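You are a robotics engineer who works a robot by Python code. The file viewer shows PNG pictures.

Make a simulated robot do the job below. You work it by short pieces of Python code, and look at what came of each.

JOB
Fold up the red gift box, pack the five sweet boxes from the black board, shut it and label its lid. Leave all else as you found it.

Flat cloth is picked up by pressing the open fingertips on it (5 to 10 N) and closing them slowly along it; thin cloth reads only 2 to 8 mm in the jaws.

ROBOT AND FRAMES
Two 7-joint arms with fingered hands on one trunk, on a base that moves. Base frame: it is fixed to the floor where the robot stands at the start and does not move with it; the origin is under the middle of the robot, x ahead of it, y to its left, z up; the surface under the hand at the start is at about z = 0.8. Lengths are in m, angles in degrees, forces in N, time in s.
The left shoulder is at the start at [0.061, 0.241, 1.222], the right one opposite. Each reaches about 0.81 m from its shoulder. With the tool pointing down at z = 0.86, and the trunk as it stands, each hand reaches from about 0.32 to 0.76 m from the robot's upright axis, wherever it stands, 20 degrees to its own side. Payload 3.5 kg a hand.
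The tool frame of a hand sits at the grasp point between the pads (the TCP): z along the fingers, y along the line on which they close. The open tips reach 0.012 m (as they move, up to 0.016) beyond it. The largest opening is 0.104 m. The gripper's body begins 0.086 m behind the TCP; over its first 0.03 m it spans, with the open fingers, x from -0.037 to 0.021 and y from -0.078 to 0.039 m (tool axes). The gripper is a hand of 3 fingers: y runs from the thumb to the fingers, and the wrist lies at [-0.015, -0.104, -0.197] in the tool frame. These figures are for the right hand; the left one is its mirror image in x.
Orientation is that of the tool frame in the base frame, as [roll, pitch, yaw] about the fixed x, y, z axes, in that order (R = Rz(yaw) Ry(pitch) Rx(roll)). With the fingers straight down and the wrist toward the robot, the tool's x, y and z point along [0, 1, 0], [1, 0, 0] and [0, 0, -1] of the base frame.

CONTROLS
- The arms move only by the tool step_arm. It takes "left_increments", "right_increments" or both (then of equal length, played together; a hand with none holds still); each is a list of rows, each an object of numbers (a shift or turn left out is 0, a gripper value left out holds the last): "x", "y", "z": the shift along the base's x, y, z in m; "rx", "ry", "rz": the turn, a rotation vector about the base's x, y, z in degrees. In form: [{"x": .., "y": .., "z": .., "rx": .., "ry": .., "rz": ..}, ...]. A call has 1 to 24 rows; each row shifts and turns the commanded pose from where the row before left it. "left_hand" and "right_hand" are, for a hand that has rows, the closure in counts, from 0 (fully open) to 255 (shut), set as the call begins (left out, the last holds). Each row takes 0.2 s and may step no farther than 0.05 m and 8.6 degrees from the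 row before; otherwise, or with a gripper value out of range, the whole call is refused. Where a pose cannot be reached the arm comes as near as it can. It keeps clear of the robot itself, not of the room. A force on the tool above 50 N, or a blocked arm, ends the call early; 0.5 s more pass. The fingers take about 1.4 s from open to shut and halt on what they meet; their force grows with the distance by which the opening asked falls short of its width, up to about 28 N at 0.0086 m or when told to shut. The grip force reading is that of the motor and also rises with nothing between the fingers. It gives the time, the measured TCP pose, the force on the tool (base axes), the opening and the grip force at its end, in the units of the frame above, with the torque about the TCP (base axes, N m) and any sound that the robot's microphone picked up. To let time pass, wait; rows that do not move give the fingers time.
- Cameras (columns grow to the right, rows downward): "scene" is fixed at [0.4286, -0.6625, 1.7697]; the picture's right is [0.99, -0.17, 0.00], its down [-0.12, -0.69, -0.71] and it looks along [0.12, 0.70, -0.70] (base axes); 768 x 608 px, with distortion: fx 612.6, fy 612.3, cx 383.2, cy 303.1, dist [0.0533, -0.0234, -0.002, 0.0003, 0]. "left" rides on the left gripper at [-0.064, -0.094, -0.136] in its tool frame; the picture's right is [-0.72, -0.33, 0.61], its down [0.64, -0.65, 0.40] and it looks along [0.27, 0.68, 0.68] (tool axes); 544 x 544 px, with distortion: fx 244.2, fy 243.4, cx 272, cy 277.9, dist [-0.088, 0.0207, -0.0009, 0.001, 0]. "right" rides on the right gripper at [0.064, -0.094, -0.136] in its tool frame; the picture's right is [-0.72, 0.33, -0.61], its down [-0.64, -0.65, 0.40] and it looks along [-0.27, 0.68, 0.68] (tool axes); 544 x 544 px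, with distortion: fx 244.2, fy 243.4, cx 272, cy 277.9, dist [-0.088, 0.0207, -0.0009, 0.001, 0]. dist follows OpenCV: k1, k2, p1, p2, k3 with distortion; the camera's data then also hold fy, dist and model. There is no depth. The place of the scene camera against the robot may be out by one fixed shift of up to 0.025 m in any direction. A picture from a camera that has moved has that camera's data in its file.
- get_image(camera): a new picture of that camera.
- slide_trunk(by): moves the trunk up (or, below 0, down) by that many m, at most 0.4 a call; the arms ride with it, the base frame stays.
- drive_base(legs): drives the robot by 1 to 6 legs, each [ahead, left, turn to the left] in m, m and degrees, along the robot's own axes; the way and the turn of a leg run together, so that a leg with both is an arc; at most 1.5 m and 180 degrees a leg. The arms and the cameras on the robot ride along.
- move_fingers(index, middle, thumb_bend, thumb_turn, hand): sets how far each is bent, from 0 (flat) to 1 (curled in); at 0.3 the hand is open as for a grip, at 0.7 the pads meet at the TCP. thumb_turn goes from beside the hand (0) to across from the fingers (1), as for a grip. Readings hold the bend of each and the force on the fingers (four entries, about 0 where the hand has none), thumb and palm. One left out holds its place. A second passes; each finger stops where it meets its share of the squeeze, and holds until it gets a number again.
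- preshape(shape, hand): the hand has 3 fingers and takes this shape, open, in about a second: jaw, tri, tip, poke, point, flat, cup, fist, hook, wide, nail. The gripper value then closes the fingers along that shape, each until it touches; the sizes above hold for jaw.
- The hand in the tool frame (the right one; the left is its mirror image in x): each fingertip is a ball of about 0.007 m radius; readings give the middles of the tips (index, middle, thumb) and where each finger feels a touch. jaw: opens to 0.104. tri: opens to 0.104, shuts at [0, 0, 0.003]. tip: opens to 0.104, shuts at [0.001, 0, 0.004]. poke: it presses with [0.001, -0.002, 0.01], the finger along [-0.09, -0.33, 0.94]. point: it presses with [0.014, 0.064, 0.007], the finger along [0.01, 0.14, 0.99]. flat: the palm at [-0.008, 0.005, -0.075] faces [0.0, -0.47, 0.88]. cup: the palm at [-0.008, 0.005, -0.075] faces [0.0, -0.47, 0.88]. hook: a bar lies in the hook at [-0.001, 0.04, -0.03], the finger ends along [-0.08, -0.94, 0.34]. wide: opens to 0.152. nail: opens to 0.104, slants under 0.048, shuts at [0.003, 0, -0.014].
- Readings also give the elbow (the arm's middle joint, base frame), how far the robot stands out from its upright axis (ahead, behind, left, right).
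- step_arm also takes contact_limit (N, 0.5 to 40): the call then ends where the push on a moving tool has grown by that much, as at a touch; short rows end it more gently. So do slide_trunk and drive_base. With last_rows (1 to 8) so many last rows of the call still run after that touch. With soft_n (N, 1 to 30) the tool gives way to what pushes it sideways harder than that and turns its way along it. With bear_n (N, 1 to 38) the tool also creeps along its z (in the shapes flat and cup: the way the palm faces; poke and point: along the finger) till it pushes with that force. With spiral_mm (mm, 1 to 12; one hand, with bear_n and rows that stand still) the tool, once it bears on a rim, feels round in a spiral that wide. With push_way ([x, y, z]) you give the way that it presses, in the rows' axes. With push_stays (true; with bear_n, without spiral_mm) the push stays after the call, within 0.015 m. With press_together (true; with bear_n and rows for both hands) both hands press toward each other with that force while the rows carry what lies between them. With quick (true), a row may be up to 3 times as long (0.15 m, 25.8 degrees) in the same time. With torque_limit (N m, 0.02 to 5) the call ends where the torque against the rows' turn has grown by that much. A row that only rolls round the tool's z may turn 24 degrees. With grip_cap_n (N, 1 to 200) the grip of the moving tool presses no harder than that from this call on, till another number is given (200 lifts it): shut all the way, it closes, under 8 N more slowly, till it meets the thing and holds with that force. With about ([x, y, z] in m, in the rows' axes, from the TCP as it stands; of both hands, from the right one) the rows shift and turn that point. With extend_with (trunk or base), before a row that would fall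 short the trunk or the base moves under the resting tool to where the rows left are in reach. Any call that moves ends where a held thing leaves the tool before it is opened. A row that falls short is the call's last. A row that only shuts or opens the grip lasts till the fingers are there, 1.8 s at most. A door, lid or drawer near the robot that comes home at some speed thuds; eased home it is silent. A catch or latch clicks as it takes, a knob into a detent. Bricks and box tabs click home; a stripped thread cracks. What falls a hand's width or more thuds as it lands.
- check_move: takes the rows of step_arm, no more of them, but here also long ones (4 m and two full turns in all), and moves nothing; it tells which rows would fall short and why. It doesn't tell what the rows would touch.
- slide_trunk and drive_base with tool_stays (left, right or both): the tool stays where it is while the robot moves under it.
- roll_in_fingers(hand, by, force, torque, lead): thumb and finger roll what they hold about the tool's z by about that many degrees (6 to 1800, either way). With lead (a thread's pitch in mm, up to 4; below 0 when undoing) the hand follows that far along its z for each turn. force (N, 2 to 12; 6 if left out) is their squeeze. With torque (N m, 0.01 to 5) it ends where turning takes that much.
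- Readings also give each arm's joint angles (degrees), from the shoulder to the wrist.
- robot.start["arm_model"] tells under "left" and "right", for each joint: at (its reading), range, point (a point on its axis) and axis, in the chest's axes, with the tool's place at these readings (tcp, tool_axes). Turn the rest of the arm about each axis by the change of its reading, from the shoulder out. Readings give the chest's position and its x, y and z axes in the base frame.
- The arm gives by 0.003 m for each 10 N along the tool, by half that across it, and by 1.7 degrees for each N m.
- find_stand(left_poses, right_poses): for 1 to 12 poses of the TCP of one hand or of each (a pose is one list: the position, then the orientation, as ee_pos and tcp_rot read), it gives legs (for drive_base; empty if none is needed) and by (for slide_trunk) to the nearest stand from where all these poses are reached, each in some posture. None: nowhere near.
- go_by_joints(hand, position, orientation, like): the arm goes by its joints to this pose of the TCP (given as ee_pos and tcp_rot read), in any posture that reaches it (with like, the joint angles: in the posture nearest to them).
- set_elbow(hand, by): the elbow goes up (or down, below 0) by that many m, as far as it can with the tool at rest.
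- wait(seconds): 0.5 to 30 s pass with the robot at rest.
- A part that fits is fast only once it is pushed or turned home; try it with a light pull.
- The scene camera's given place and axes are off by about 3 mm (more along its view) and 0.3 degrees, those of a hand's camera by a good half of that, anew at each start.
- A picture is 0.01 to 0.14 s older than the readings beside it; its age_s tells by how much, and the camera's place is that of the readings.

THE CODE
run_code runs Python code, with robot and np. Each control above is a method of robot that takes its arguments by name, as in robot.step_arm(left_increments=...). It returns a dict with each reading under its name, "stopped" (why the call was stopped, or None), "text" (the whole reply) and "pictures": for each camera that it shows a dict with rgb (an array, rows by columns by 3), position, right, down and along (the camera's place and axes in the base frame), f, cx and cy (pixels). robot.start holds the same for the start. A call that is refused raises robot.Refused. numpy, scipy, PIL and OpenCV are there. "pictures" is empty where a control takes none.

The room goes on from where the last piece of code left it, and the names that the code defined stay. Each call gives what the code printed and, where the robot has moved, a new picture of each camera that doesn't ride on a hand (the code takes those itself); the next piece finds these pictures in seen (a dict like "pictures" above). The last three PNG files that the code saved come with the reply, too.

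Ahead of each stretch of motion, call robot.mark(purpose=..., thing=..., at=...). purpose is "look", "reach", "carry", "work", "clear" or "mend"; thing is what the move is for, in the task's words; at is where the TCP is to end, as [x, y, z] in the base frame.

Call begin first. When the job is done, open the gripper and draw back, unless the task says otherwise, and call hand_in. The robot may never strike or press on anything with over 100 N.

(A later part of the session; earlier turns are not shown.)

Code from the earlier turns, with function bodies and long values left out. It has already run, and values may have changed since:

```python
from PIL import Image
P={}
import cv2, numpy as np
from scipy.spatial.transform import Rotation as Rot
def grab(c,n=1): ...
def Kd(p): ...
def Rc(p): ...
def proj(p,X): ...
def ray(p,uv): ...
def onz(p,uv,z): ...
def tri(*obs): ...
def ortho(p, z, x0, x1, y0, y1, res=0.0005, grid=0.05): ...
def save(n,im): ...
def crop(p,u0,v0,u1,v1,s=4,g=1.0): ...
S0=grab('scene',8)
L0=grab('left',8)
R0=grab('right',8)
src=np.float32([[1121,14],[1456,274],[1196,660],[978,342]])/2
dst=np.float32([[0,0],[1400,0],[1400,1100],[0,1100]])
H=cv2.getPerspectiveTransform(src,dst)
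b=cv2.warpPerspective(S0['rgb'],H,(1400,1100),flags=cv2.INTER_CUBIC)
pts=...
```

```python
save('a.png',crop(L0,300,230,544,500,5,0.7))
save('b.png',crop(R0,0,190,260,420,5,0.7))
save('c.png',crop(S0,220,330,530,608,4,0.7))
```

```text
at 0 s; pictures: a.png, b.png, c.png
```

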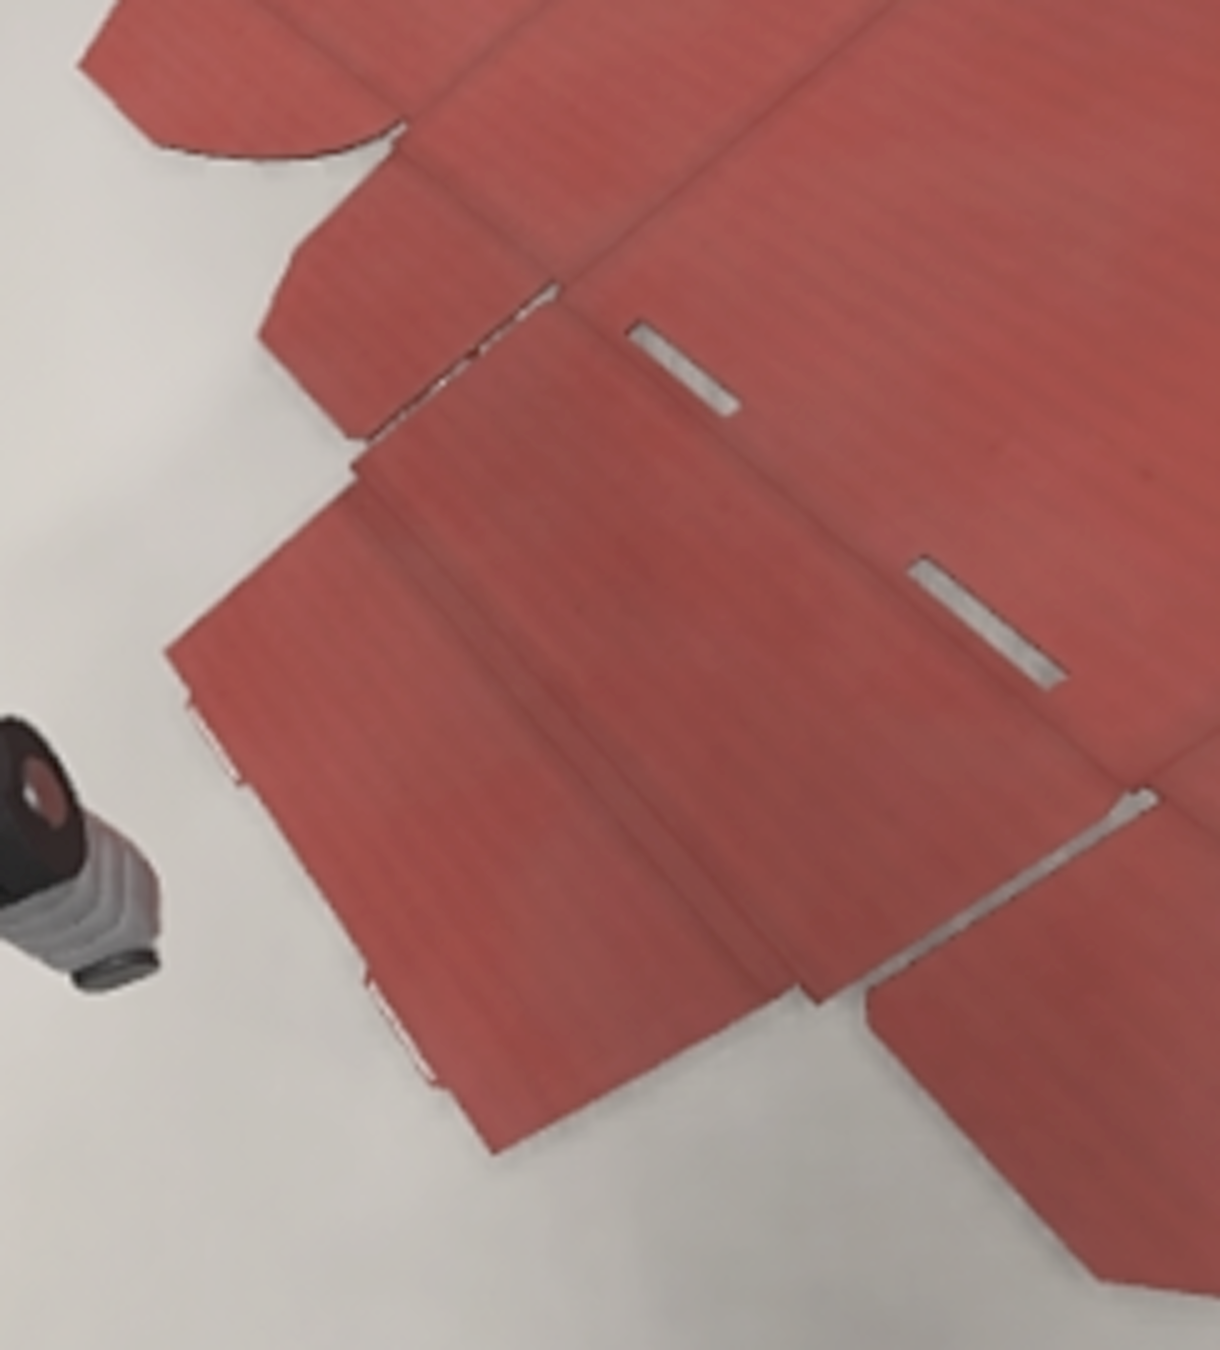

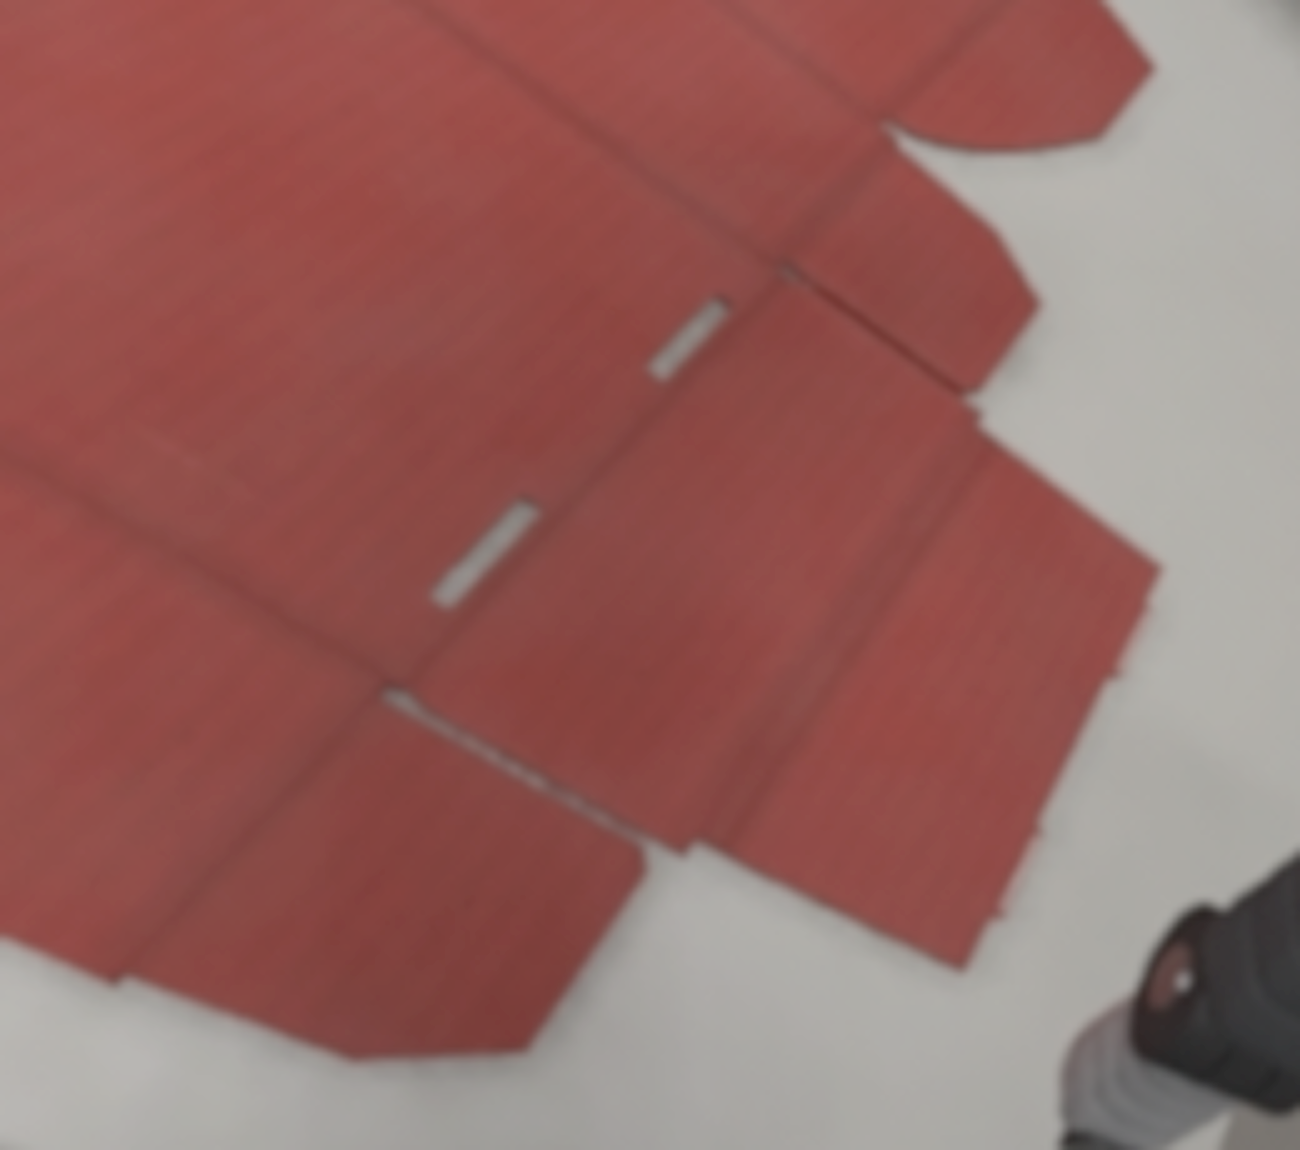

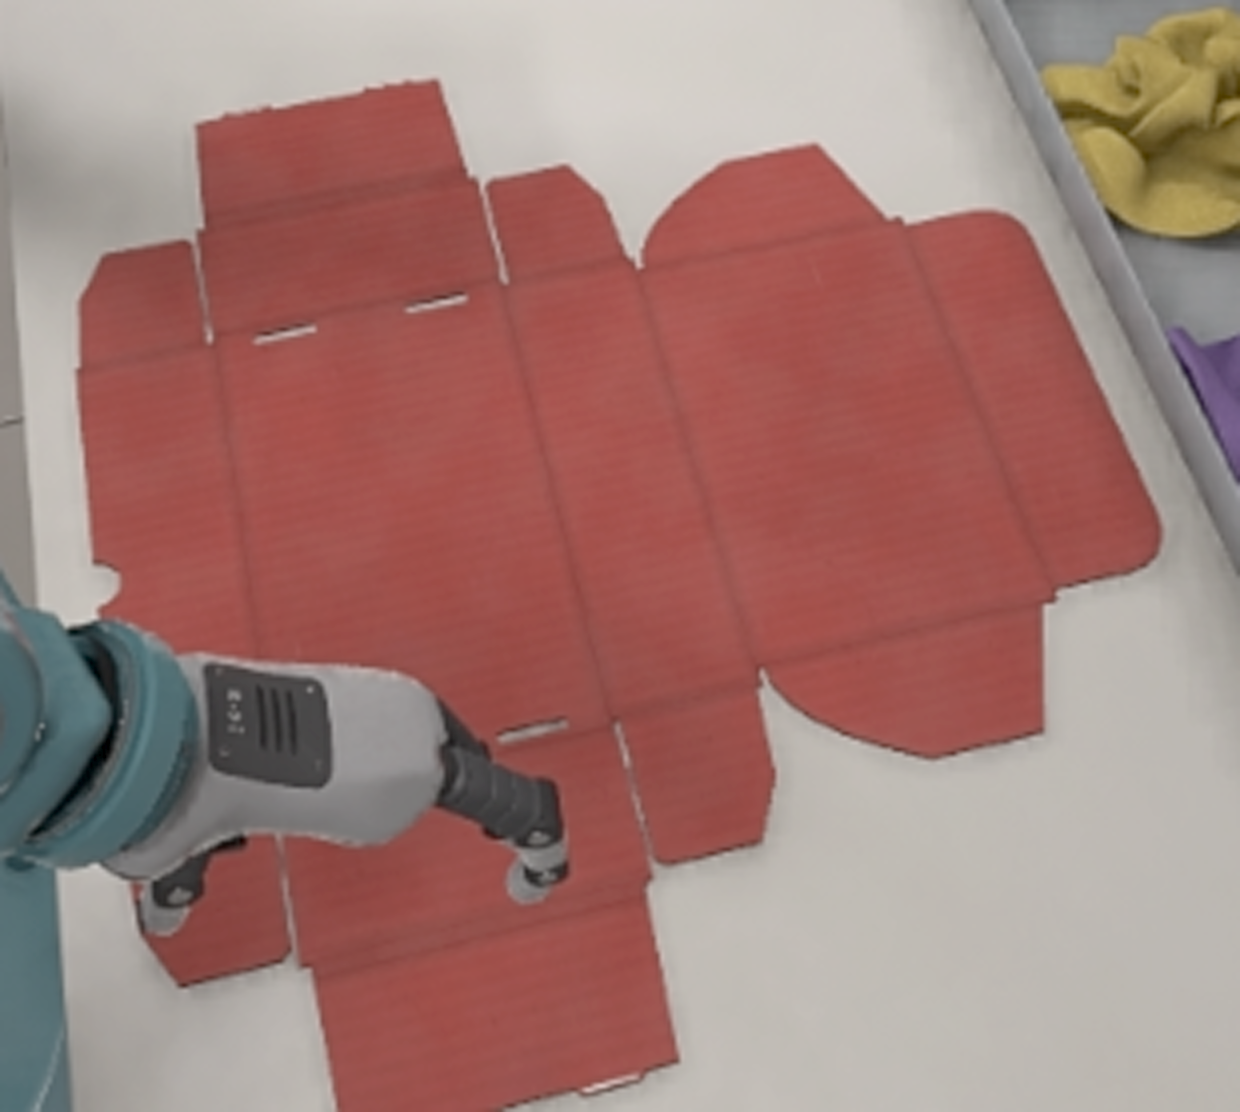

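```python
from scipy.optimize import least_squares
def uncrop(U,u0,v0,s): return np.array([u0+(U[0]+.5)/s-.5, v0+(U[1]+.5)/s-.5])
obsL={'dfF+':(79,66),'dfN+':(158,145),'lidH+':(406,126),'beT+':(297,247),'beC+':(258,335),'beB+':(349,438),'beH+':(553,284),
'owB+':(350,466),'iwB+':(164,651),'iwF+':(495,1155),'owF+':(819,1005),'feB+':(866,1022),'feC+':(1100,1280),'feH+':(1157,796),'slB+':(684,369),'slF+':(987,623)}
obsS={'dfF+':(817,144),'dfN+':(725,163),'lidH+':(640,268),'beT+':(600,195),'beC+':(568,165),'beB+':(494,177),'beH+':(507,283),'owB+':(477,178),'iwB+':(438,79),'iwF+':(196,123),'owF+':(198,230),
'feB+':(184,240),'feC+':(103,255),'feT+':(80,300),'fwT+':(77,370),'feH+':(209,343),'slB+':(436,303),'slF+':(285,334),'slB-':(532,731),'beH-':(616,720),'beB-':(665,864),'beC-':(762,843),'beT-':(776,772),'lidH-':(762,668),
'dfN-':(934,758),'dfF-':(1044,731),'lidC-':(1056,598),'lidC+':(902,218),'owB-':(652,878),'iwB-':(678,1060),'owF-':(298,966),'feB-':(283,962),'feC-':(181,987)}
obsR={'dfF-':(1155,68),'dfN-':(1100,137),'lidH-':(885,124),'beT-':(995,230),'beC-':(1041,304),'beB-':(977,391),'beH-':(783,265),'owB-':(982,412),'iwB-':(1163,568),'iwF-':(964,971),'owF-':(686,855),
'feB-':(646,872),'feC-':(527,1049),'feT-':(352,1060),'fwT-':(118,986),'feH-':(386,692),'slB-':(689,339),'slF-':(485,555)}
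oL={k:uncrop(v,300,230,5) for k,v in obsL.items()}; oS={k:uncrop(v,220,330,4) for k,v in obsS.items()}; oR={k:uncrop(v,0,190,5) for k,v in obsR.items()}
for k,v in {'lidH-':(1017,275),'dfF-':(929,196),'dfN-':(993,201),'lidC+':(663,427)}.items(): oL[k]=np.array(v)/2-.25
for k,v in {'lidH+':(88,219),'dfF+':(146,136),'dfN+':(86,143),'lidC+':(232,186)}.items(): oR[k]=np.array(v)/2-.25
par0=dict(cx=.422,cy=-.067,yaw=3.9,z=.802,a=.071,b=.116,be=.113,H=.066,Hs=.067,sp=.007,Li=.064,wi=.064,eL=.065,eB=.005,eC=.047,eT=.062,eTy=.043,g=.001,bl=.108,Ll=.135,dW=.056,dN=.06,dF=.11,sx=.037,sy=.111,
 aF=2,aB=0,aL=0,aFEp=3,aFEm=3,aBEp=3,aBEm=3,aOp=2,aOm=2,aIp=0,aIm=0,aDp=3,aDm=3)
def cs(d): return np.cos(np.radians(d)),np.sin(np.radians(d))
def blankpts(q):
    P={}
    for s,n,m in((1,'+','p'),(-1,'-','m')):
        ey=np.array([0,s,0.])
        for d,nm,ang in((1,'b',q['aB']),(-1,'f',q['aF'])):
            c,sn=cs(ang); u=np.array([d*c,0,sn]); nn=np.array([-d*sn,0,c]); o=np.array([d*q['a'],s*q['be'],0])
            c2,s2=cs(q['a'+nm.upper()+'E'+m]); v=c2*ey+s2*nn
            P[nm+'eH'+n]=o+u*q['g']; P[nm+'eB'+n]=o+u*q['eB']+v*q['eL']; P[nm+'eC'+n]=o+u*q['eC']+v*q['eL']; P[nm+'eT'+n]=o+u*q['eT']+v*q['eTy']; P[nm+'wT'+n]=o+u*q['H']
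        c,sn=cs(q['aB']); o=np.array([q['a']+c*q['H'],s*q['bl'],sn*q['H']]); c,sn=cs(q['aB']+q['aL']); u=np.array([c,0,sn]); nn=np.array([-sn,0,c])
        c2,s2=cs(q['aD'+m]); v=c2*ey+s2*nn
        P['lidH'+n]=o; P['lidC'+n]=o+u*q['Ll']; P['dfN'+n]=o+u*q['dN']+v*q['dW']; P['dfF'+n]=o+u*q['dF']+v*q['dW']
        c,sn=cs(q['aO'+m]); o=np.array([0,s*(q['b']+c*q['Hs']),sn*q['Hs']]); ex=np.array([1.,0,0])
        P['owB'+n]=o+ex*(q['a']-.0005); P['owF'+n]=o-ex*(q['a']-.0005)
        c,sn=cs(q['aO'+m]+q['aI'+m]); o2=o+(q['sp']+q['Li'])*np.array([0,s*c,sn])
        P['iwB'+n]=o2+ex*q['wi']; P['iwF'+n]=o2-ex*q['wi']
        P['slB'+n]=np.array([q['sx'],s*q['sy'],0]); P['slF'+n]=np.array([-q['sx'],s*q['sy'],0])
    Rz=Rot.from_euler('z',q['yaw'],degrees=True).as_matrix()
    return {k:Rz@v+np.array([q['cx'],q['cy'],q['z']]) for k,v in P.items()}
def adj(p,d):
    p=dict(p); dR=Rot.from_rotvec(d[3:]).as_matrix()
    p['position']=p['position']+d[:3]
    for k in('right','down','along'): p[k]=dR@p[k]
    return p
keys=[k for k in par0 if k not in('sp','b')]
def res(x):
    q=dict(par0); q.update(zip(keys,x[:len(keys)])); d=x[len(keys):].reshape(3,6)
    P=blankpts(q); r=[]
    for p,o,dd in((L0,oL,d[0]),(R0,oR,d[1]),(S0,oS,d[2])):
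        pp=adj(p,dd); r+=list(((proj(pp,np.array([P[k] for k in o]))-np.array(list(o.values())))/0.4).ravel())
    r+=list(d[:2,:3].ravel()/0.0015)+list(d[:2,3:].ravel()/0.003)+list(d[2,:3]/0.012)+list(d[2,3:]/0.005)
    r+=[(q['aB'])/1.,q['aL']/1.]
    return np.array(r)
x0=np.r_[[par0[k] for k in keys],np.zeros(18)]
sol=least_squares(res,x0,loss='soft_l1',x_scale=np.r_[[1 if (k[0]=='a' and len(k)>1) or k=='yaw' else .001 for k in keys],np.ones(18)*.001])
Q=dict(par0); Q.update(zip(keys,sol.x)); D=sol.x[len(keys):].reshape(3,6)
sd=np.sqrt(np.diag(np.linalg.pinv(sol.jac.T@sol.jac)))
for i,k in enumerate(keys): print(k,round(Q[k],4),round(sd[i],4),end=' | ')
print(D.round(4),np.sqrt(np.mean(sol.fun**2)))
for k,v in blankpts(Q).items(): print(k,v.round(4),end='; ')
```

```text
cx 0.4219 0.0015 | cy -0.0676 0.0013 | yaw 4.1173 0.1459 | z 0.7993 0.0035 | a 0.0714 0.0006 | be 0.1167 0.0008 | H 0.0639 0.0006 | Hs 0.0692 0.0013 | Li 0.0625 0.0007 | wi 0.0637 0.0005 | eL 0.0639 0.0005 | eB 0.0055 0.0003 | eC 0.0454 0.0004 | eT 0.0589 0.0006 | eTy 0.0387 0.0005 | g 0.0009 0.0003 | bl 0.1086 0.0008 | Ll 0.1362 0.0013 | dW 0.0549 0.0006 | dN 0.0596 0.0008 | dF 0.1096 0.001 | sx 0.037 0.0004 | sy 0.1125 0.0008 | aF 0.0683 1.0804 | aB 1.289 0.5782 | aL -1.6343 0.7737 | aFEp 0.7912 1.08 | aFEm -2.3084 1.2501 | aBEp 1.1687 0.9292 | aBEm -0.4078 0.9117 | aOp 0.0796 0.9096 | aOm 0.8273 0.9207 | aIp 0.4651 1.7519 | aIm -1.1018 1.6852 | aDp -0.1409 0.9804 | aDm -0.7765 1.0242 | [[ 0.0004 -0.0002 -0.0022  0.0041  0.0008  0.0027]
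 [-0.0005  0.0003  0.0021 -0.0021  0.0013 -0.0022]
 [ 0.0045 -0.0098  0.0003  0.0022 -0.0003  0.0007]] 0.9067663083657892
beH+ [0.4855 0.0539 0.7993]; beB+ [0.4856 0.118  0.8007]; beC+ [0.5254 0.1209 0.8016]; beT+ [0.5406 0.0967 0.8014]; bwT+ [0.5485 0.0584 0.8008]; feH+ [0.3415 0.0435 0.7993]; feB+ [0.3323 0.107  0.8002]; feC+ [0.2924 0.1041 0.8003]; feT+ [0.2808 0.078  0.7999]; fwT+ [0.2786 0.039  0.7994]; lidH+ [0.549  0.0504 0.8008]; lidC+ [0.6849 0.0602 0.7999]; dfN+ [0.6045 0.1094 0.8003]; dfF+ [0.6544 0.113  0.8   ]; owB+ [0.4793 0.1222 0.7994]; owF+ [0.3379 0.112  0.7994]; iwB+ [0.4671 0.191  0.8001]; iwF+ [0.3401 0.1818 0.8001]; slB+ [0.4507 0.0472 0.7993]; slF+ [0.3769 0.0419 0.7993]; beH- [ 0.5023 -0.1788  0.7993]; beB- [ 0.5115 -0.2422  0.799 ]; beC- [ 0.5514 -0.2394  0.7999]; beT- [ 0.563  -0.2133  0.8004]; bwT- [ 0.5652 -0.1743  0.8008]; feH- [ 0.3583 -0.1892  0.7993]; feB- [ 0.3582 -0.2532  0.7967]; feC- [ 0.3184 -0.2561  0.7968]; feT- [ 0.3031 -0.232   0.7978]; fwT- [ 0.2953 -0.1937  0.7994]; lidH- [ 0.5646 -0.1662  0.8008]; lidC- [ 0.7005 -0.1565  0.7999]; dfN- [ 0.628  -0.2167  0.7997]; dfF- [ 0.6778 -0.2131  0.7993]; owB- [ 0.5059 -0.2472  0.8003]; owF- [ 0.3645 -0.2574  0.8003]; iwB- [ 0.5037 -0.3171  0.8   ]; iwF- [ 0.3767 -0.3262  0.8   ]; slB- [ 0.4669 -0.1771  0.7993]; slF- [ 0.3931 -0.1825  0.7993];
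at 0 s; pictures: none, as the robot has not moved
```

```python
def Rof(e): return Rot.from_euler('xyz',e,degrees=True).as_matrix()
st=robot.start
S0a=adj(S0,D[2])
def tips(st,h): return np.array(st[h+'_ee_pos'])+np.array(st[h+'_fingertips'])@Rof(st[h+'_tcp_rot']).T
def cropm(p,u0,v0,u1,v1,s,g,pts):
    im=np.ascontiguousarray(crop(p,u0,v0,u1,v1,s,g))
    for uv in proj(p,np.array(pts)):
        if abs(uv[0])<5000: cv2.drawMarker(im,(int((uv[0]-u0+.5)*s),int((uv[1]-v0+.5)*s)),(0,255,0),cv2.MARKER_CROSS,9,1)
    return im
a=cropm(L0,270,360,350,440,9,0.5,tips(st,'left')); b=cropm(L0,205,225,285,305,9,0.5,tips(st,'left'))
save('a.png',np.hstack([a,b]))
save('b.png',cropm(S0a,200,175,370,320,8,0.55,tips(st,'left')))
save('c.png',cropm(S0a,150,435,380,585,6,0.55,tips(st,'right')))
```

```text
at 0 s; pictures: a.png, b.png, c.png
```

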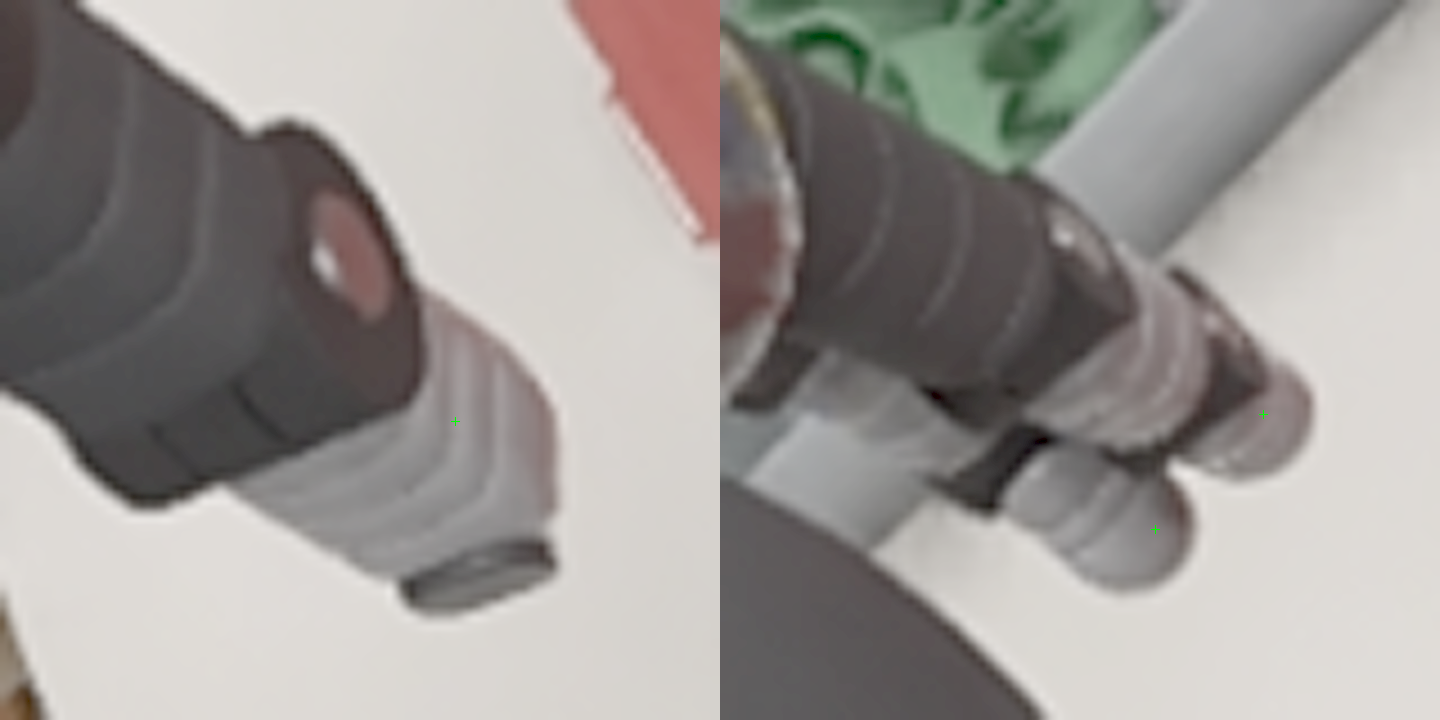

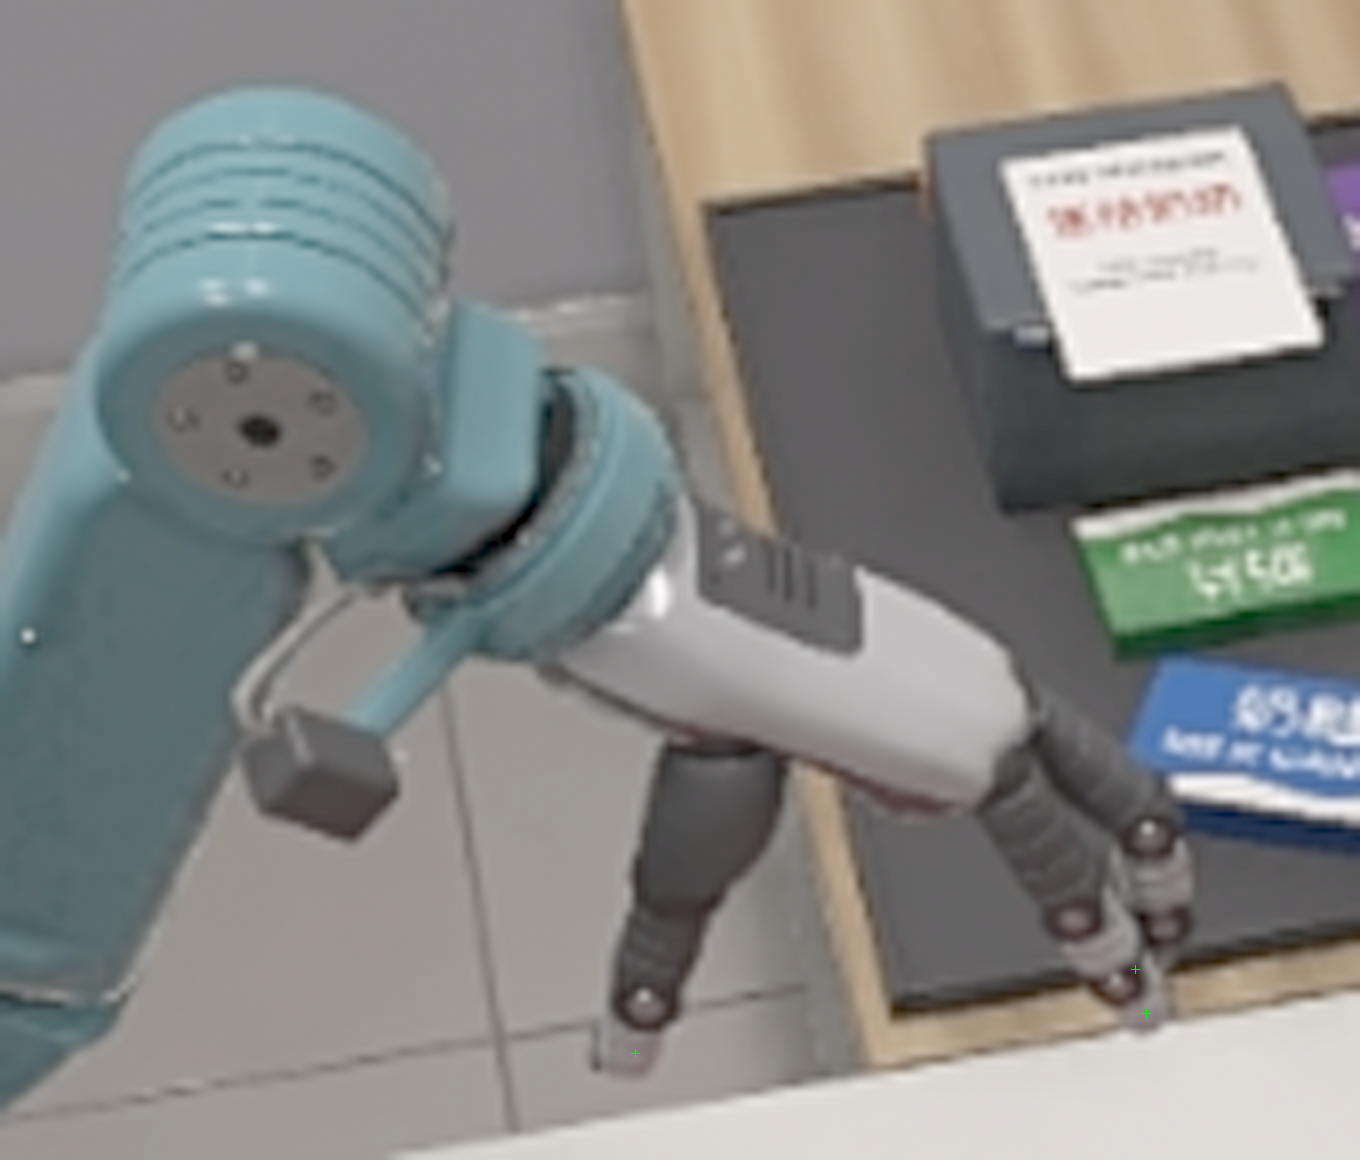

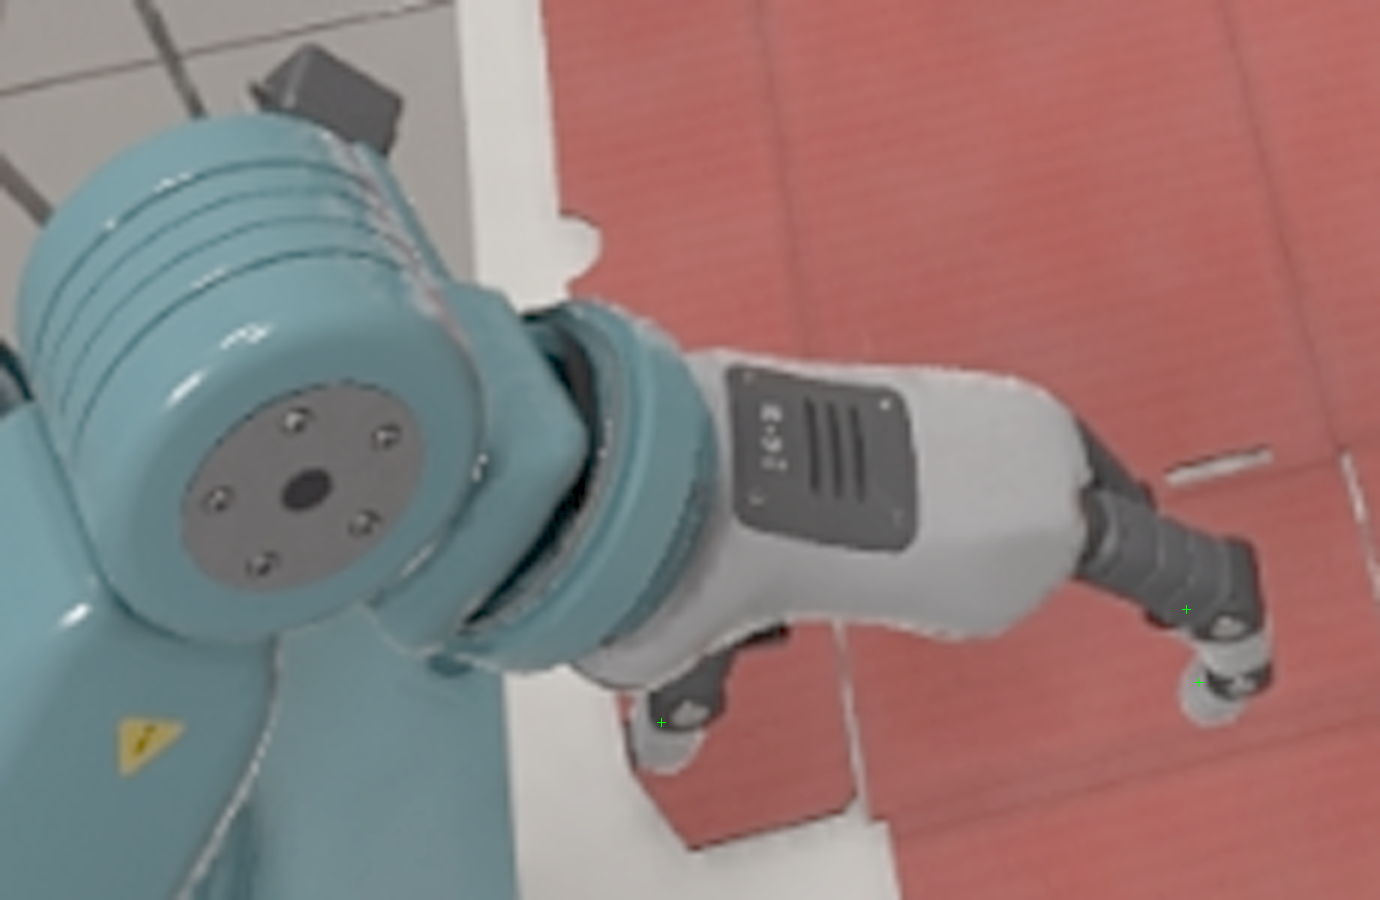

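```python
# scene calibration incl. fingertips
tipobs=[(tips(st,'left')[2],uncrop((627,1053),200,175,8)),(tips(st,'left')[0],uncrop((1142,1008),200,175,8)),
        (tips(st,'right')[2],uncrop((666,742),150,435,6)),(tips(st,'right')[1],uncrop((1212,695),150,435,6))]
def res2(x):
    r=res(x); d=x[len(keys):].reshape(3,6); pp=adj(S0,d[2])
    return np.r_[r,np.concatenate([(proj(pp,X)-u)/0.7 for X,u in tipobs])]
sol=least_squares(res2,sol.x,loss='soft_l1',x_scale=np.r_[[1 if (k[0]=='a' and len(k)>1) or k=='yaw' else .001 for k in keys],np.ones(18)*.001])
Q=dict(par0); Q.update(zip(keys,sol.x)); D=sol.x[len(keys):].reshape(3,6)
print({k:round(float(v),4) for k,v in Q.items()}); print(D.round(4), sol.fun[-8:].round(1))
S0a=adj(S0,D[2]); L0a=adj(L0,D[0]); R0a=adj(R0,D[1])
pl=np.array(st['left_ee_pos']); Rl=Rof(st['left_tcp_rot'])
def intool(X): return (Rl.T@(X-pl)).round(4)
def bp(u,xt):
    v=ray(S0a,uncrop(u,200,175,8))[0]; o=S0a['position']; n=Rl[:,0]
    t=(xt-(o-pl)@n)/(v@n); return intool(o+t*v)
for n,u,xt in [('thumb tip',(627,1053),0),('thumbIP',(645,1005),-.008),('thumbMCP',(675,905),-.002),('thumb base',(725,755),0),('nail top',(600,1022),0),('nail end',(593,1068),0),
   ('idx tip',(1142,1008),-.006),('idxDIP',(1115,988),-.013),('idxPIP',(1073,918),-.014),('idxMCP',(1005,775),-.008),('midPIP',(1150,832),.005),('midDIP',(1165,925),.005),('cam',(322,775),-.064),('flange',(590,520),.015),('wrist',(260,430),-.03)]:
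    print(n,bp(u,xt))
for n,a_,b_ in [('thumbIP',(645,1005),(348,255)),('nail',(596,1050),(478,575))]:
    X,e=tri((S0a,uncrop(a_,200,175,8)),(L0a,uncrop(b_,270,360,9))); print(n,intool(X),e)
X,e=tri((S0a,uncrop((1073,918),200,175,8)),(L0a,uncrop((1085-720,250),205,225,9))); print('PIP',intool(X),e)
X,e=tri((S0a,uncrop((1115,988),200,175,8)),(L0a,uncrop((1225-720,325),205,225,9))); print('DIP',intool(X),e)
save('a.png',crop(L0,95,335,290,544,6,0.6))
```

```text
{'cx': 0.4212, 'cy': -0.0673, 'yaw': 3.9371, 'z': 0.8021, 'a': 0.0707, 'b': 0.116, 'be': 0.1156, 'H': 0.0633, 'Hs': 0.0675, 'sp': 0.007, 'Li': 0.0618, 'wi': 0.0631, 'eL': 0.0633, 'eB': 0.0055, 'eC': 0.045, 'eT': 0.0583, 'eTy': 0.0384, 'g': 0.0008, 'bl': 0.1076, 'Ll': 0.135, 'dW': 0.0544, 'dN': 0.0591, 'dF': 0.1086, 'sx': 0.0366, 'sy': 0.1114, 'aF': 0.1309, 'aB': 1.2653, 'aL': -1.6845, 'aFEp': 0.7369, 'aFEm': -1.9645, 'aBEp': 1.0276, 'aBEm': -0.3708, 'aOp': -0.0199, 'aOm': 0.9956, 'aIp': 0.5212, 'aIm': -1.3628, 'aDp': -0.1267, 'aDm': -0.6429}
[[ 0.0008 -0.0009 -0.0025  0.0034  0.0007 -0.0003]
 [-0.0004  0.0025  0.002  -0.0018  0.0015 -0.0052]
 [ 0.0021 -0.0026 -0.005   0.0008  0.0003 -0.0028]] [ 1.  -0.   1.   0.5 -0.3 -0.8 -0.8  0.2]
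thumb tip [ 0.     -0.0598  0.0016]
thumbIP [-0.008  -0.0536 -0.0203]
thumbMCP [-0.002  -0.0439 -0.0439]
thumb base [ 0.     -0.0284 -0.084 ]
nail top [ 0.     -0.0646 -0.0091]
nail end [ 0.     -0.0679  0.005 ]
idx tip [-0.006   0.0578  0.0013]
idxDIP [-0.013   0.0514 -0.0128]
idxPIP [-0.014   0.0431 -0.0369]
idxMCP [-0.008   0.0311 -0.0761]
midPIP [ 0.005   0.0632 -0.0428]
midDIP [ 0.005   0.0653 -0.0136]
cam [-0.064  -0.105  -0.1453]
flange [ 0.015  -0.0496 -0.1398]
wrist [-0.03   -0.1067 -0.2046]
thumbIP [-0.0101 -0.0539 -0.0217] [array([-0.2,  0.3]), array([-1.1, -0.5])]
nail [ 0.0012 -0.0668  0.0007] [array([-0.1,  0.1]), array([-0.3, -0.2])]
PIP [-0.0149  0.0428 -0.0366] [array([-0.1,  0.5]), array([-1.3, -0.1])]
DIP [-0.0139  0.0513 -0.0135] [array([-0. ,  0.1]), array([-0.2, -0. ])]
at 0 s; pictures: a.png
```

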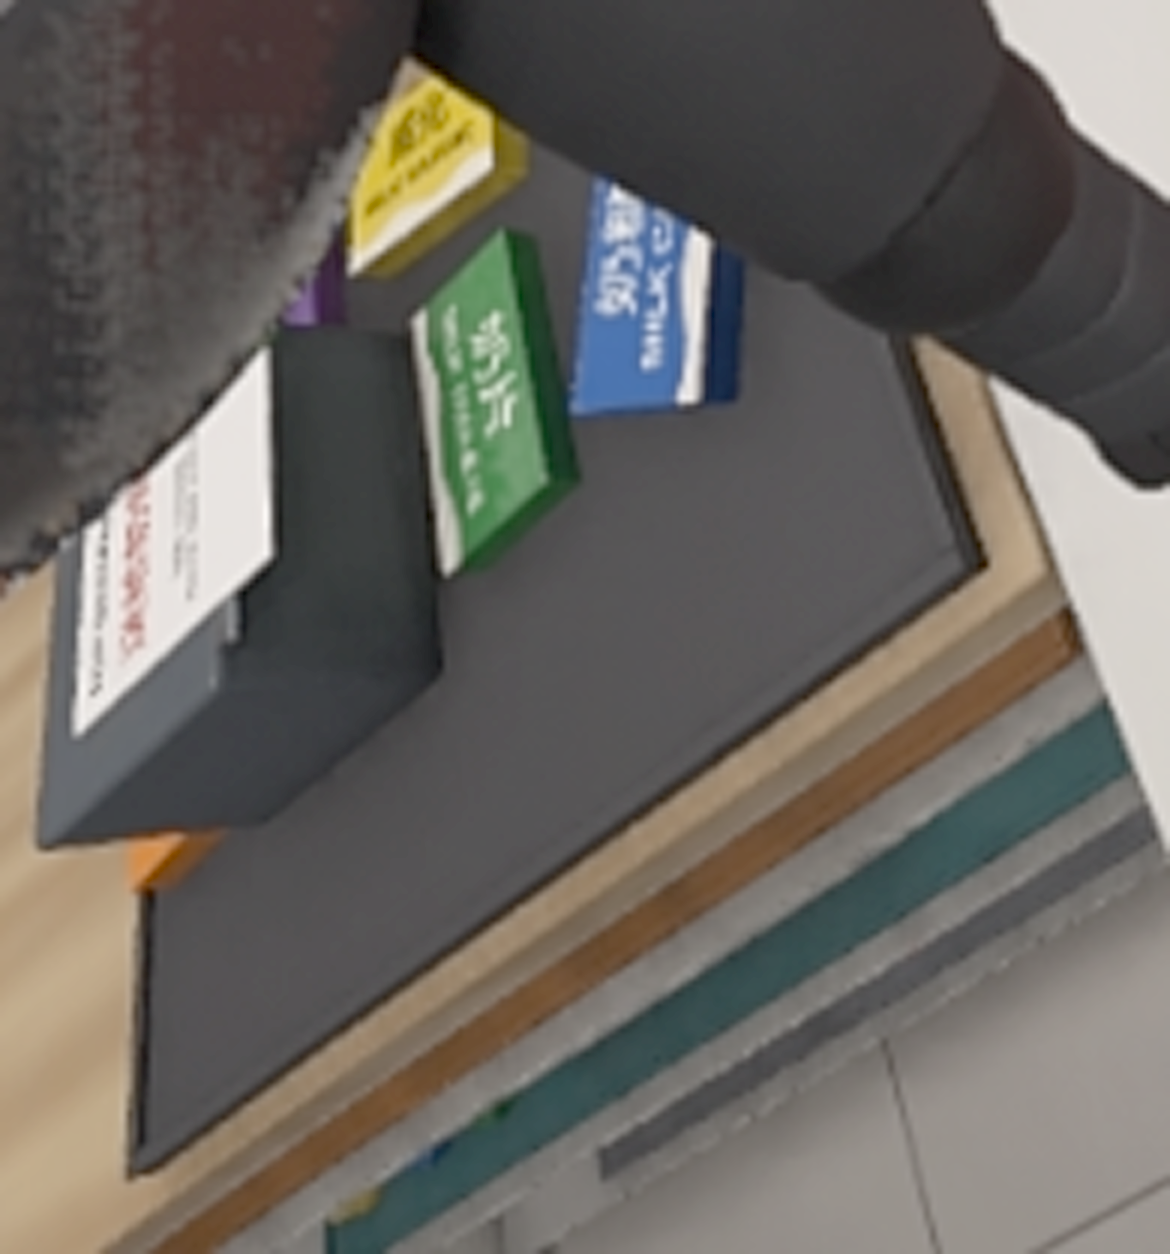

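```python
AM=robot.start['arm_model']
cur=dict(robot.start)
def upd(r):
    for k,v in r.items():
        if k!='pictures': cur[k]=v
    return r
def fk(h,q,chest=None):
    m=AM[h]; R=np.eye(3); t=np.zeros(3); pts=[]; axs=[]
    for i in range(7):
        p=np.array(m['point'][i]); a=np.array(m['axis'][i]); a=a/np.linalg.norm(a)
        pts.append(R@p+t); axs.append(R@a)
        Ri=Rot.from_rotvec(a*np.radians(q[i]-m['at'][i])).as_matrix()
        t=R@(p-Ri@p)+t; R=R@Ri
    T=np.array(m['tool_axes']).T; U,_,Vt=np.linalg.svd(T); T=U@Vt
    cp,cR=chest if chest is not None else (np.array(cur['chest position']),np.array(cur['chest axes']).T)
    return cp+cR@(R@np.array(m['tcp'])+t), cR@R@T, cp+np.array(pts)@cR.T, np.array(axs)@cR.T
for h in('left','right'): 
    p,R,pts,_=fk(h,cur[h+'_joint angles']); print(p.round(4),Rot.from_matrix(R).as_euler('xyz',degrees=True).round(1),pts[3].round(3))
def ik(h,p,R,q0,chest=None,w=0.0005):
    rg=np.array(AM[h]['range']); q0=np.clip(np.array(q0,float),rg[:,0]+.01,rg[:,1]-.01)
    def f(q):
        pp,RR,_,_=fk(h,q,chest)
        return np.r_[(pp-p)*100,Rot.from_matrix(RR@R.T).as_rotvec()*20,(q-q0)*w]
    s=least_squares(f,q0,bounds=(rg[:,0],rg[:,1]),max_nfev=60)
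    return s.x,np.linalg.norm(s.fun[:3])/100,np.degrees(np.linalg.norm(s.fun[3:6])/20)
def RX(d): return Rot.from_euler('x',d,degrees=True).as_matrix()
def RY(d): return Rot.from_euler('y',d,degrees=True).as_matrix()
def RZ(d): return Rot.from_euler('z',d,degrees=True).as_matrix()
RD=np.array([[0,1,0],[1,0,0],[0,0,-1.]])
BX=dict(o=np.array([0.4215,-0.0675,0.800]),yaw=4.0)
def Wp(P): return BX['o']+RZ(BX['yaw'])@np.array(P,float)
def Bp(P): return RZ(-BX['yaw'])@(np.array(P,float)-BX['o'])
def ori(head,tilt=0,ry=0,rx=0): return RZ(BX['yaw'])@RX(rx)@RY(ry)@RZ(head)@RY(-tilt)@RD
def pose(h): return np.array(cur[h+'_ee_pos']),Rof(cur[h+'_tcp_rot'])
def at(P,R,pt=(0,0,0)): return (Wp(P)-R@np.array(pt,float),R)
def interp(a,b,n):
    rv=Rot.from_matrix(b[1]@a[1].T).as_rotvec()
    return [(a[0]+(b[0]-a[0])*k/n,Rot.from_rotvec(rv*k/n).as_matrix()@a[1]) for k in range(1,n+1)]
def dens(a,ways,dp=0.04,dr=8.0):
    out=[]
    for b in ways:
        n=max(1,int(np.ceil(max(np.linalg.norm(b[0]-a[0])/dp,np.degrees(Rot.from_matrix(b[1]@a[1].T).magnitude())/dr)-1e-6)))
        out+=interp(a,b,n); a=b
    return out
def torows(a,path):
    rows=[]
    for b in path:
        d=b[0]-a[0]; r=np.degrees(Rot.from_matrix(b[1]@a[1].T).as_rotvec())
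        rows.append(dict(x=float(d[0]),y=float(d[1]),z=float(d[2]),rx=float(r[0]),ry=float(r[1]),rz=float(r[2]))); a=b
    return rows
def chk(h,ways,start=None):
    r=robot.check_move(**{h+'_increments':torows(start or pose(h),ways)}); return r['text']
th=(0,-0.03,0.0)
tests={'right':[('front',at((-.14,-.07,.009),ori(10,18),th)),('front30',at((-.14,-.07,.009),ori(30,18),th)),('dust60',at((.165,-.15,.009),ori(60,18),th)),('dust75',at((.165,-.15,.009),ori(75,18),th)),
 ('side',at((0,-.26,.009),ori(90,18),th)),('pinch',at((0,-.113,.03),ori(90,0)))],
 'left':[('hold',at((0,.05,.012),ori(-90,0))),('holdroll',at((0,.05,.012),ori(-90,0,-25))),('side',at((0,.26,.009),ori(-90,18),th)),('dust',at((.165,.15,.009),ori(-75,18),th))]}
for h in tests:
    for n,(p,R) in tests[h]:
        q,e,er=ik(h,p,R,cur[h+'_joint angles']); pts=fk(h,q)[2]
        print(h,n,q.round(0),round(e,4),round(er,1),'elbow',pts[3].round(3),'wrist',pts[5].round(3))
        print('   ',chk(h,[(p,R)]))
```

```text
[0.4394 0.1543 0.98  ] [180.  -0.  90.] [0.182 0.211 0.947]
[ 0.3925 -0.3009  0.9675] [1.8e+02 1.0e-01 9.0e+01] [ 0.101 -0.434  0.993]
right front [-27.  22. -24. 136. -18. -45.  26.] 0.0 0.0 elbow [-0.076 -0.341  0.971] wrist [ 0.162 -0.194  0.974]
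    right hand would fall short: row 1 (row 1: joint 4 at its end (1 is at the shoulder); short by 0.204 m and 20.0 degrees; another posture of the arm reaches the last pose; with extend_with the robot looks for a place from which the rows are in reach)
right fingertips at the last pose, as now bent (base frame): [[0.368, -0.122, 0.833], [0.374, -0.138, 0.832], [0.262, -0.155, 0.798]]
right front30 [-22.  34. -23. 134.  10. -39.   7.] 0.0 0.0 elbow [-0.038 -0.401  0.985] wrist [ 0.186 -0.233  0.974]
    right hand would fall short: row 1 (row 1: joint 4 at its end (1 is at the shoulder); short by 0.203 m and 33.0 degrees; another posture of the arm reaches the last pose; with extend_with the robot looks for a place from which the rows are in reach)
right fingertips at the last pose, as now bent (base frame): [[0.355, -0.096, 0.833], [0.365, -0.109, 0.832], [0.265, -0.163, 0.798]]
right dust60 [ 48.  12.  -5.  44.  67. -70. -81.] 0.0 0.0 elbow [ 0.278 -0.301  1.021] wrist [ 0.552 -0.331  0.974]
    every row is in reach
right fingertips at the last pose, as now bent (base frame): [[0.629, -0.128, 0.833], [0.645, -0.134, 0.832], [0.586, -0.231, 0.798]]
right dust75 [  66.   12.  -31.   11.   93.  -74. -105.] 0.0032 1.0 elbow [ 0.33  -0.29   1.094] wrist [ 0.58  -0.336  0.976]
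    right hand would fall short: row 1 (row 1: the arm is stretched; short by 0.006 m and 2.0 degrees; the last pose is in reach with the trunk moved by -0.1 m; with extend_with the robot looks for a place from which the rows are in reach)
right fingertips at the last pose, as now bent (base frame): [[0.608, -0.122, 0.833], [0.625, -0.124, 0.832], [0.593, -0.233, 0.798]]
right side [ 31.  33.  -7.  65.  87. -99. -98.] 0.0 0.0 elbow [ 0.191 -0.403  1.003] wrist [ 0.464 -0.457  0.974]
    every row is in reach
right fingertips at the last pose, as now bent (base frame): [[0.429, -0.244, 0.833], [0.446, -0.241, 0.832], [0.443, -0.355, 0.798]]
right pinch [ 33.  34. -31.  94.  75. -84. -65.] 0.0 0.0 elbow [ 0.197 -0.396  1.001] wrist [ 0.452 -0.283  1.027]
    every row is in reach
right fingertips at the last pose, as now bent (base frame): [[0.42, -0.124, 0.826], [0.437, -0.122, 0.825], [0.435, -0.24, 0.828]]
left hold [ 24.  -5. -23.  90.  34. -89. -56.] 0.0 0.0 elbow [0.177 0.2   0.946] wrist [0.426 0.088 1.009]
    every row is in reach
left fingertips at the last pose, as now bent (base frame): [[0.416, -0.075, 0.809], [0.433, -0.075, 0.808], [0.414, 0.042, 0.81]]
left holdroll [ 18.   9. -41. 107.  24. -66. -50.] 0.0 0.0 elbow [0.143 0.269 0.933] wrist [0.341 0.082 0.997]
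    every row is in reach
left fingertips at the last pose, as now bent (base frame): [[0.418, -0.075, 0.807], [0.433, -0.075, 0.813], [0.414, 0.042, 0.81]]
left side [  16.    6.   10.   94.   61. -103.  -81.] 0.0 0.0 elbow [0.137 0.276 0.932] wrist [0.409 0.324 0.974]
    every row is in reach
left fingertips at the last pose, as now bent (base frame): [[0.403, 0.108, 0.834], [0.42, 0.108, 0.833], [0.401, 0.22, 0.798]]
left dust [ 44.  -2.   0.  52.  52. -74. -78.] 0.0 0.0 elbow [0.269 0.229 1.003] wrist [0.547 0.223 0.974]
    every row is in reach
left fingertips at the last pose, as now bent (base frame): [[0.597, 0.012, 0.834], [0.614, 0.017, 0.833], [0.567, 0.12, 0.798]]
at 0 s; pictures: scene
```

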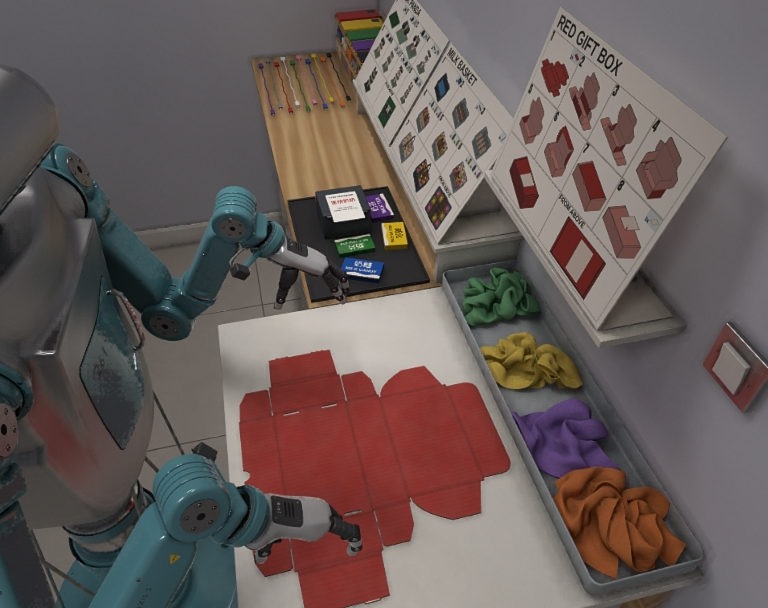

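```python
def bez(a,c,b,n):
    out=[]; rv=Rot.from_matrix(b[1]@a[1].T).as_rotvec()
    for k in range(1,n+1):
        s=k/n; s=0.5*s+0.5*(3*s*s-2*s**3)
        out.append(((1-s)**2*a[0]+2*s*(1-s)*np.array(c)+s*s*b[0],Rot.from_rotvec(rv*s).as_matrix()@a[1]))
    return out
def chk2(L=None,R=None):
    kw={}
    if L: kw['left_increments']=torows(pose('left'),L)
    if R: kw['right_increments']=torows(pose('right'),R)
    return robot.check_move(**kw)['text']
for hd,tl in((10,15),(20,15),(25,20),(35,20)):
    b=at((-.15,-.075,.03),ori(hd,tl),(0,-.027,-.01))
    Rp=bez(pose('right'),(0.40,-0.22,0.83),b,14)
    Rp+= [at((-.14,-.075,.009),ori(hd,tl),(0,-.027,-.01))]+[at((-.0707-.066*np.cos(np.radians(t)),-.075,.009+.06*np.sin(np.radians(t))),ori(hd,tl),(0,-.027,-.01)) for t in(20,40,60,90,115)]
    print(hd,tl,chk2(R=Rp))
Lp=bez(pose('left'),(0.43,0.0,0.93),at((0,.05,.03),ori(-90,-1)),14)
print(chk2(L=Lp))
```

```text
10 15 every row is in reach
right fingertips at the last pose, as now bent (base frame): [[0.467, -0.12, 0.872], [0.472, -0.136, 0.872], [0.358, -0.153, 0.843]]
20 15 every row is in reach
right fingertips at the last pose, as now bent (base frame): [[0.461, -0.106, 0.872], [0.469, -0.121, 0.872], [0.36, -0.158, 0.843]]
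25 20 every row is in reach
right fingertips at the last pose, as now bent (base frame): [[0.456, -0.1, 0.88], [0.465, -0.114, 0.879], [0.362, -0.159, 0.841]]
35 20 every row is in reach
right fingertips at the last pose, as now bent (base frame): [[0.447, -0.089, 0.88], [0.459, -0.101, 0.879], [0.365, -0.163, 0.841]]
every row is in reach
left fingertips at the last pose, as now bent (base frame): [[0.416, -0.075, 0.826], [0.433, -0.075, 0.825], [0.414, 0.042, 0.829]]
at 0 s; pictures: scene
```

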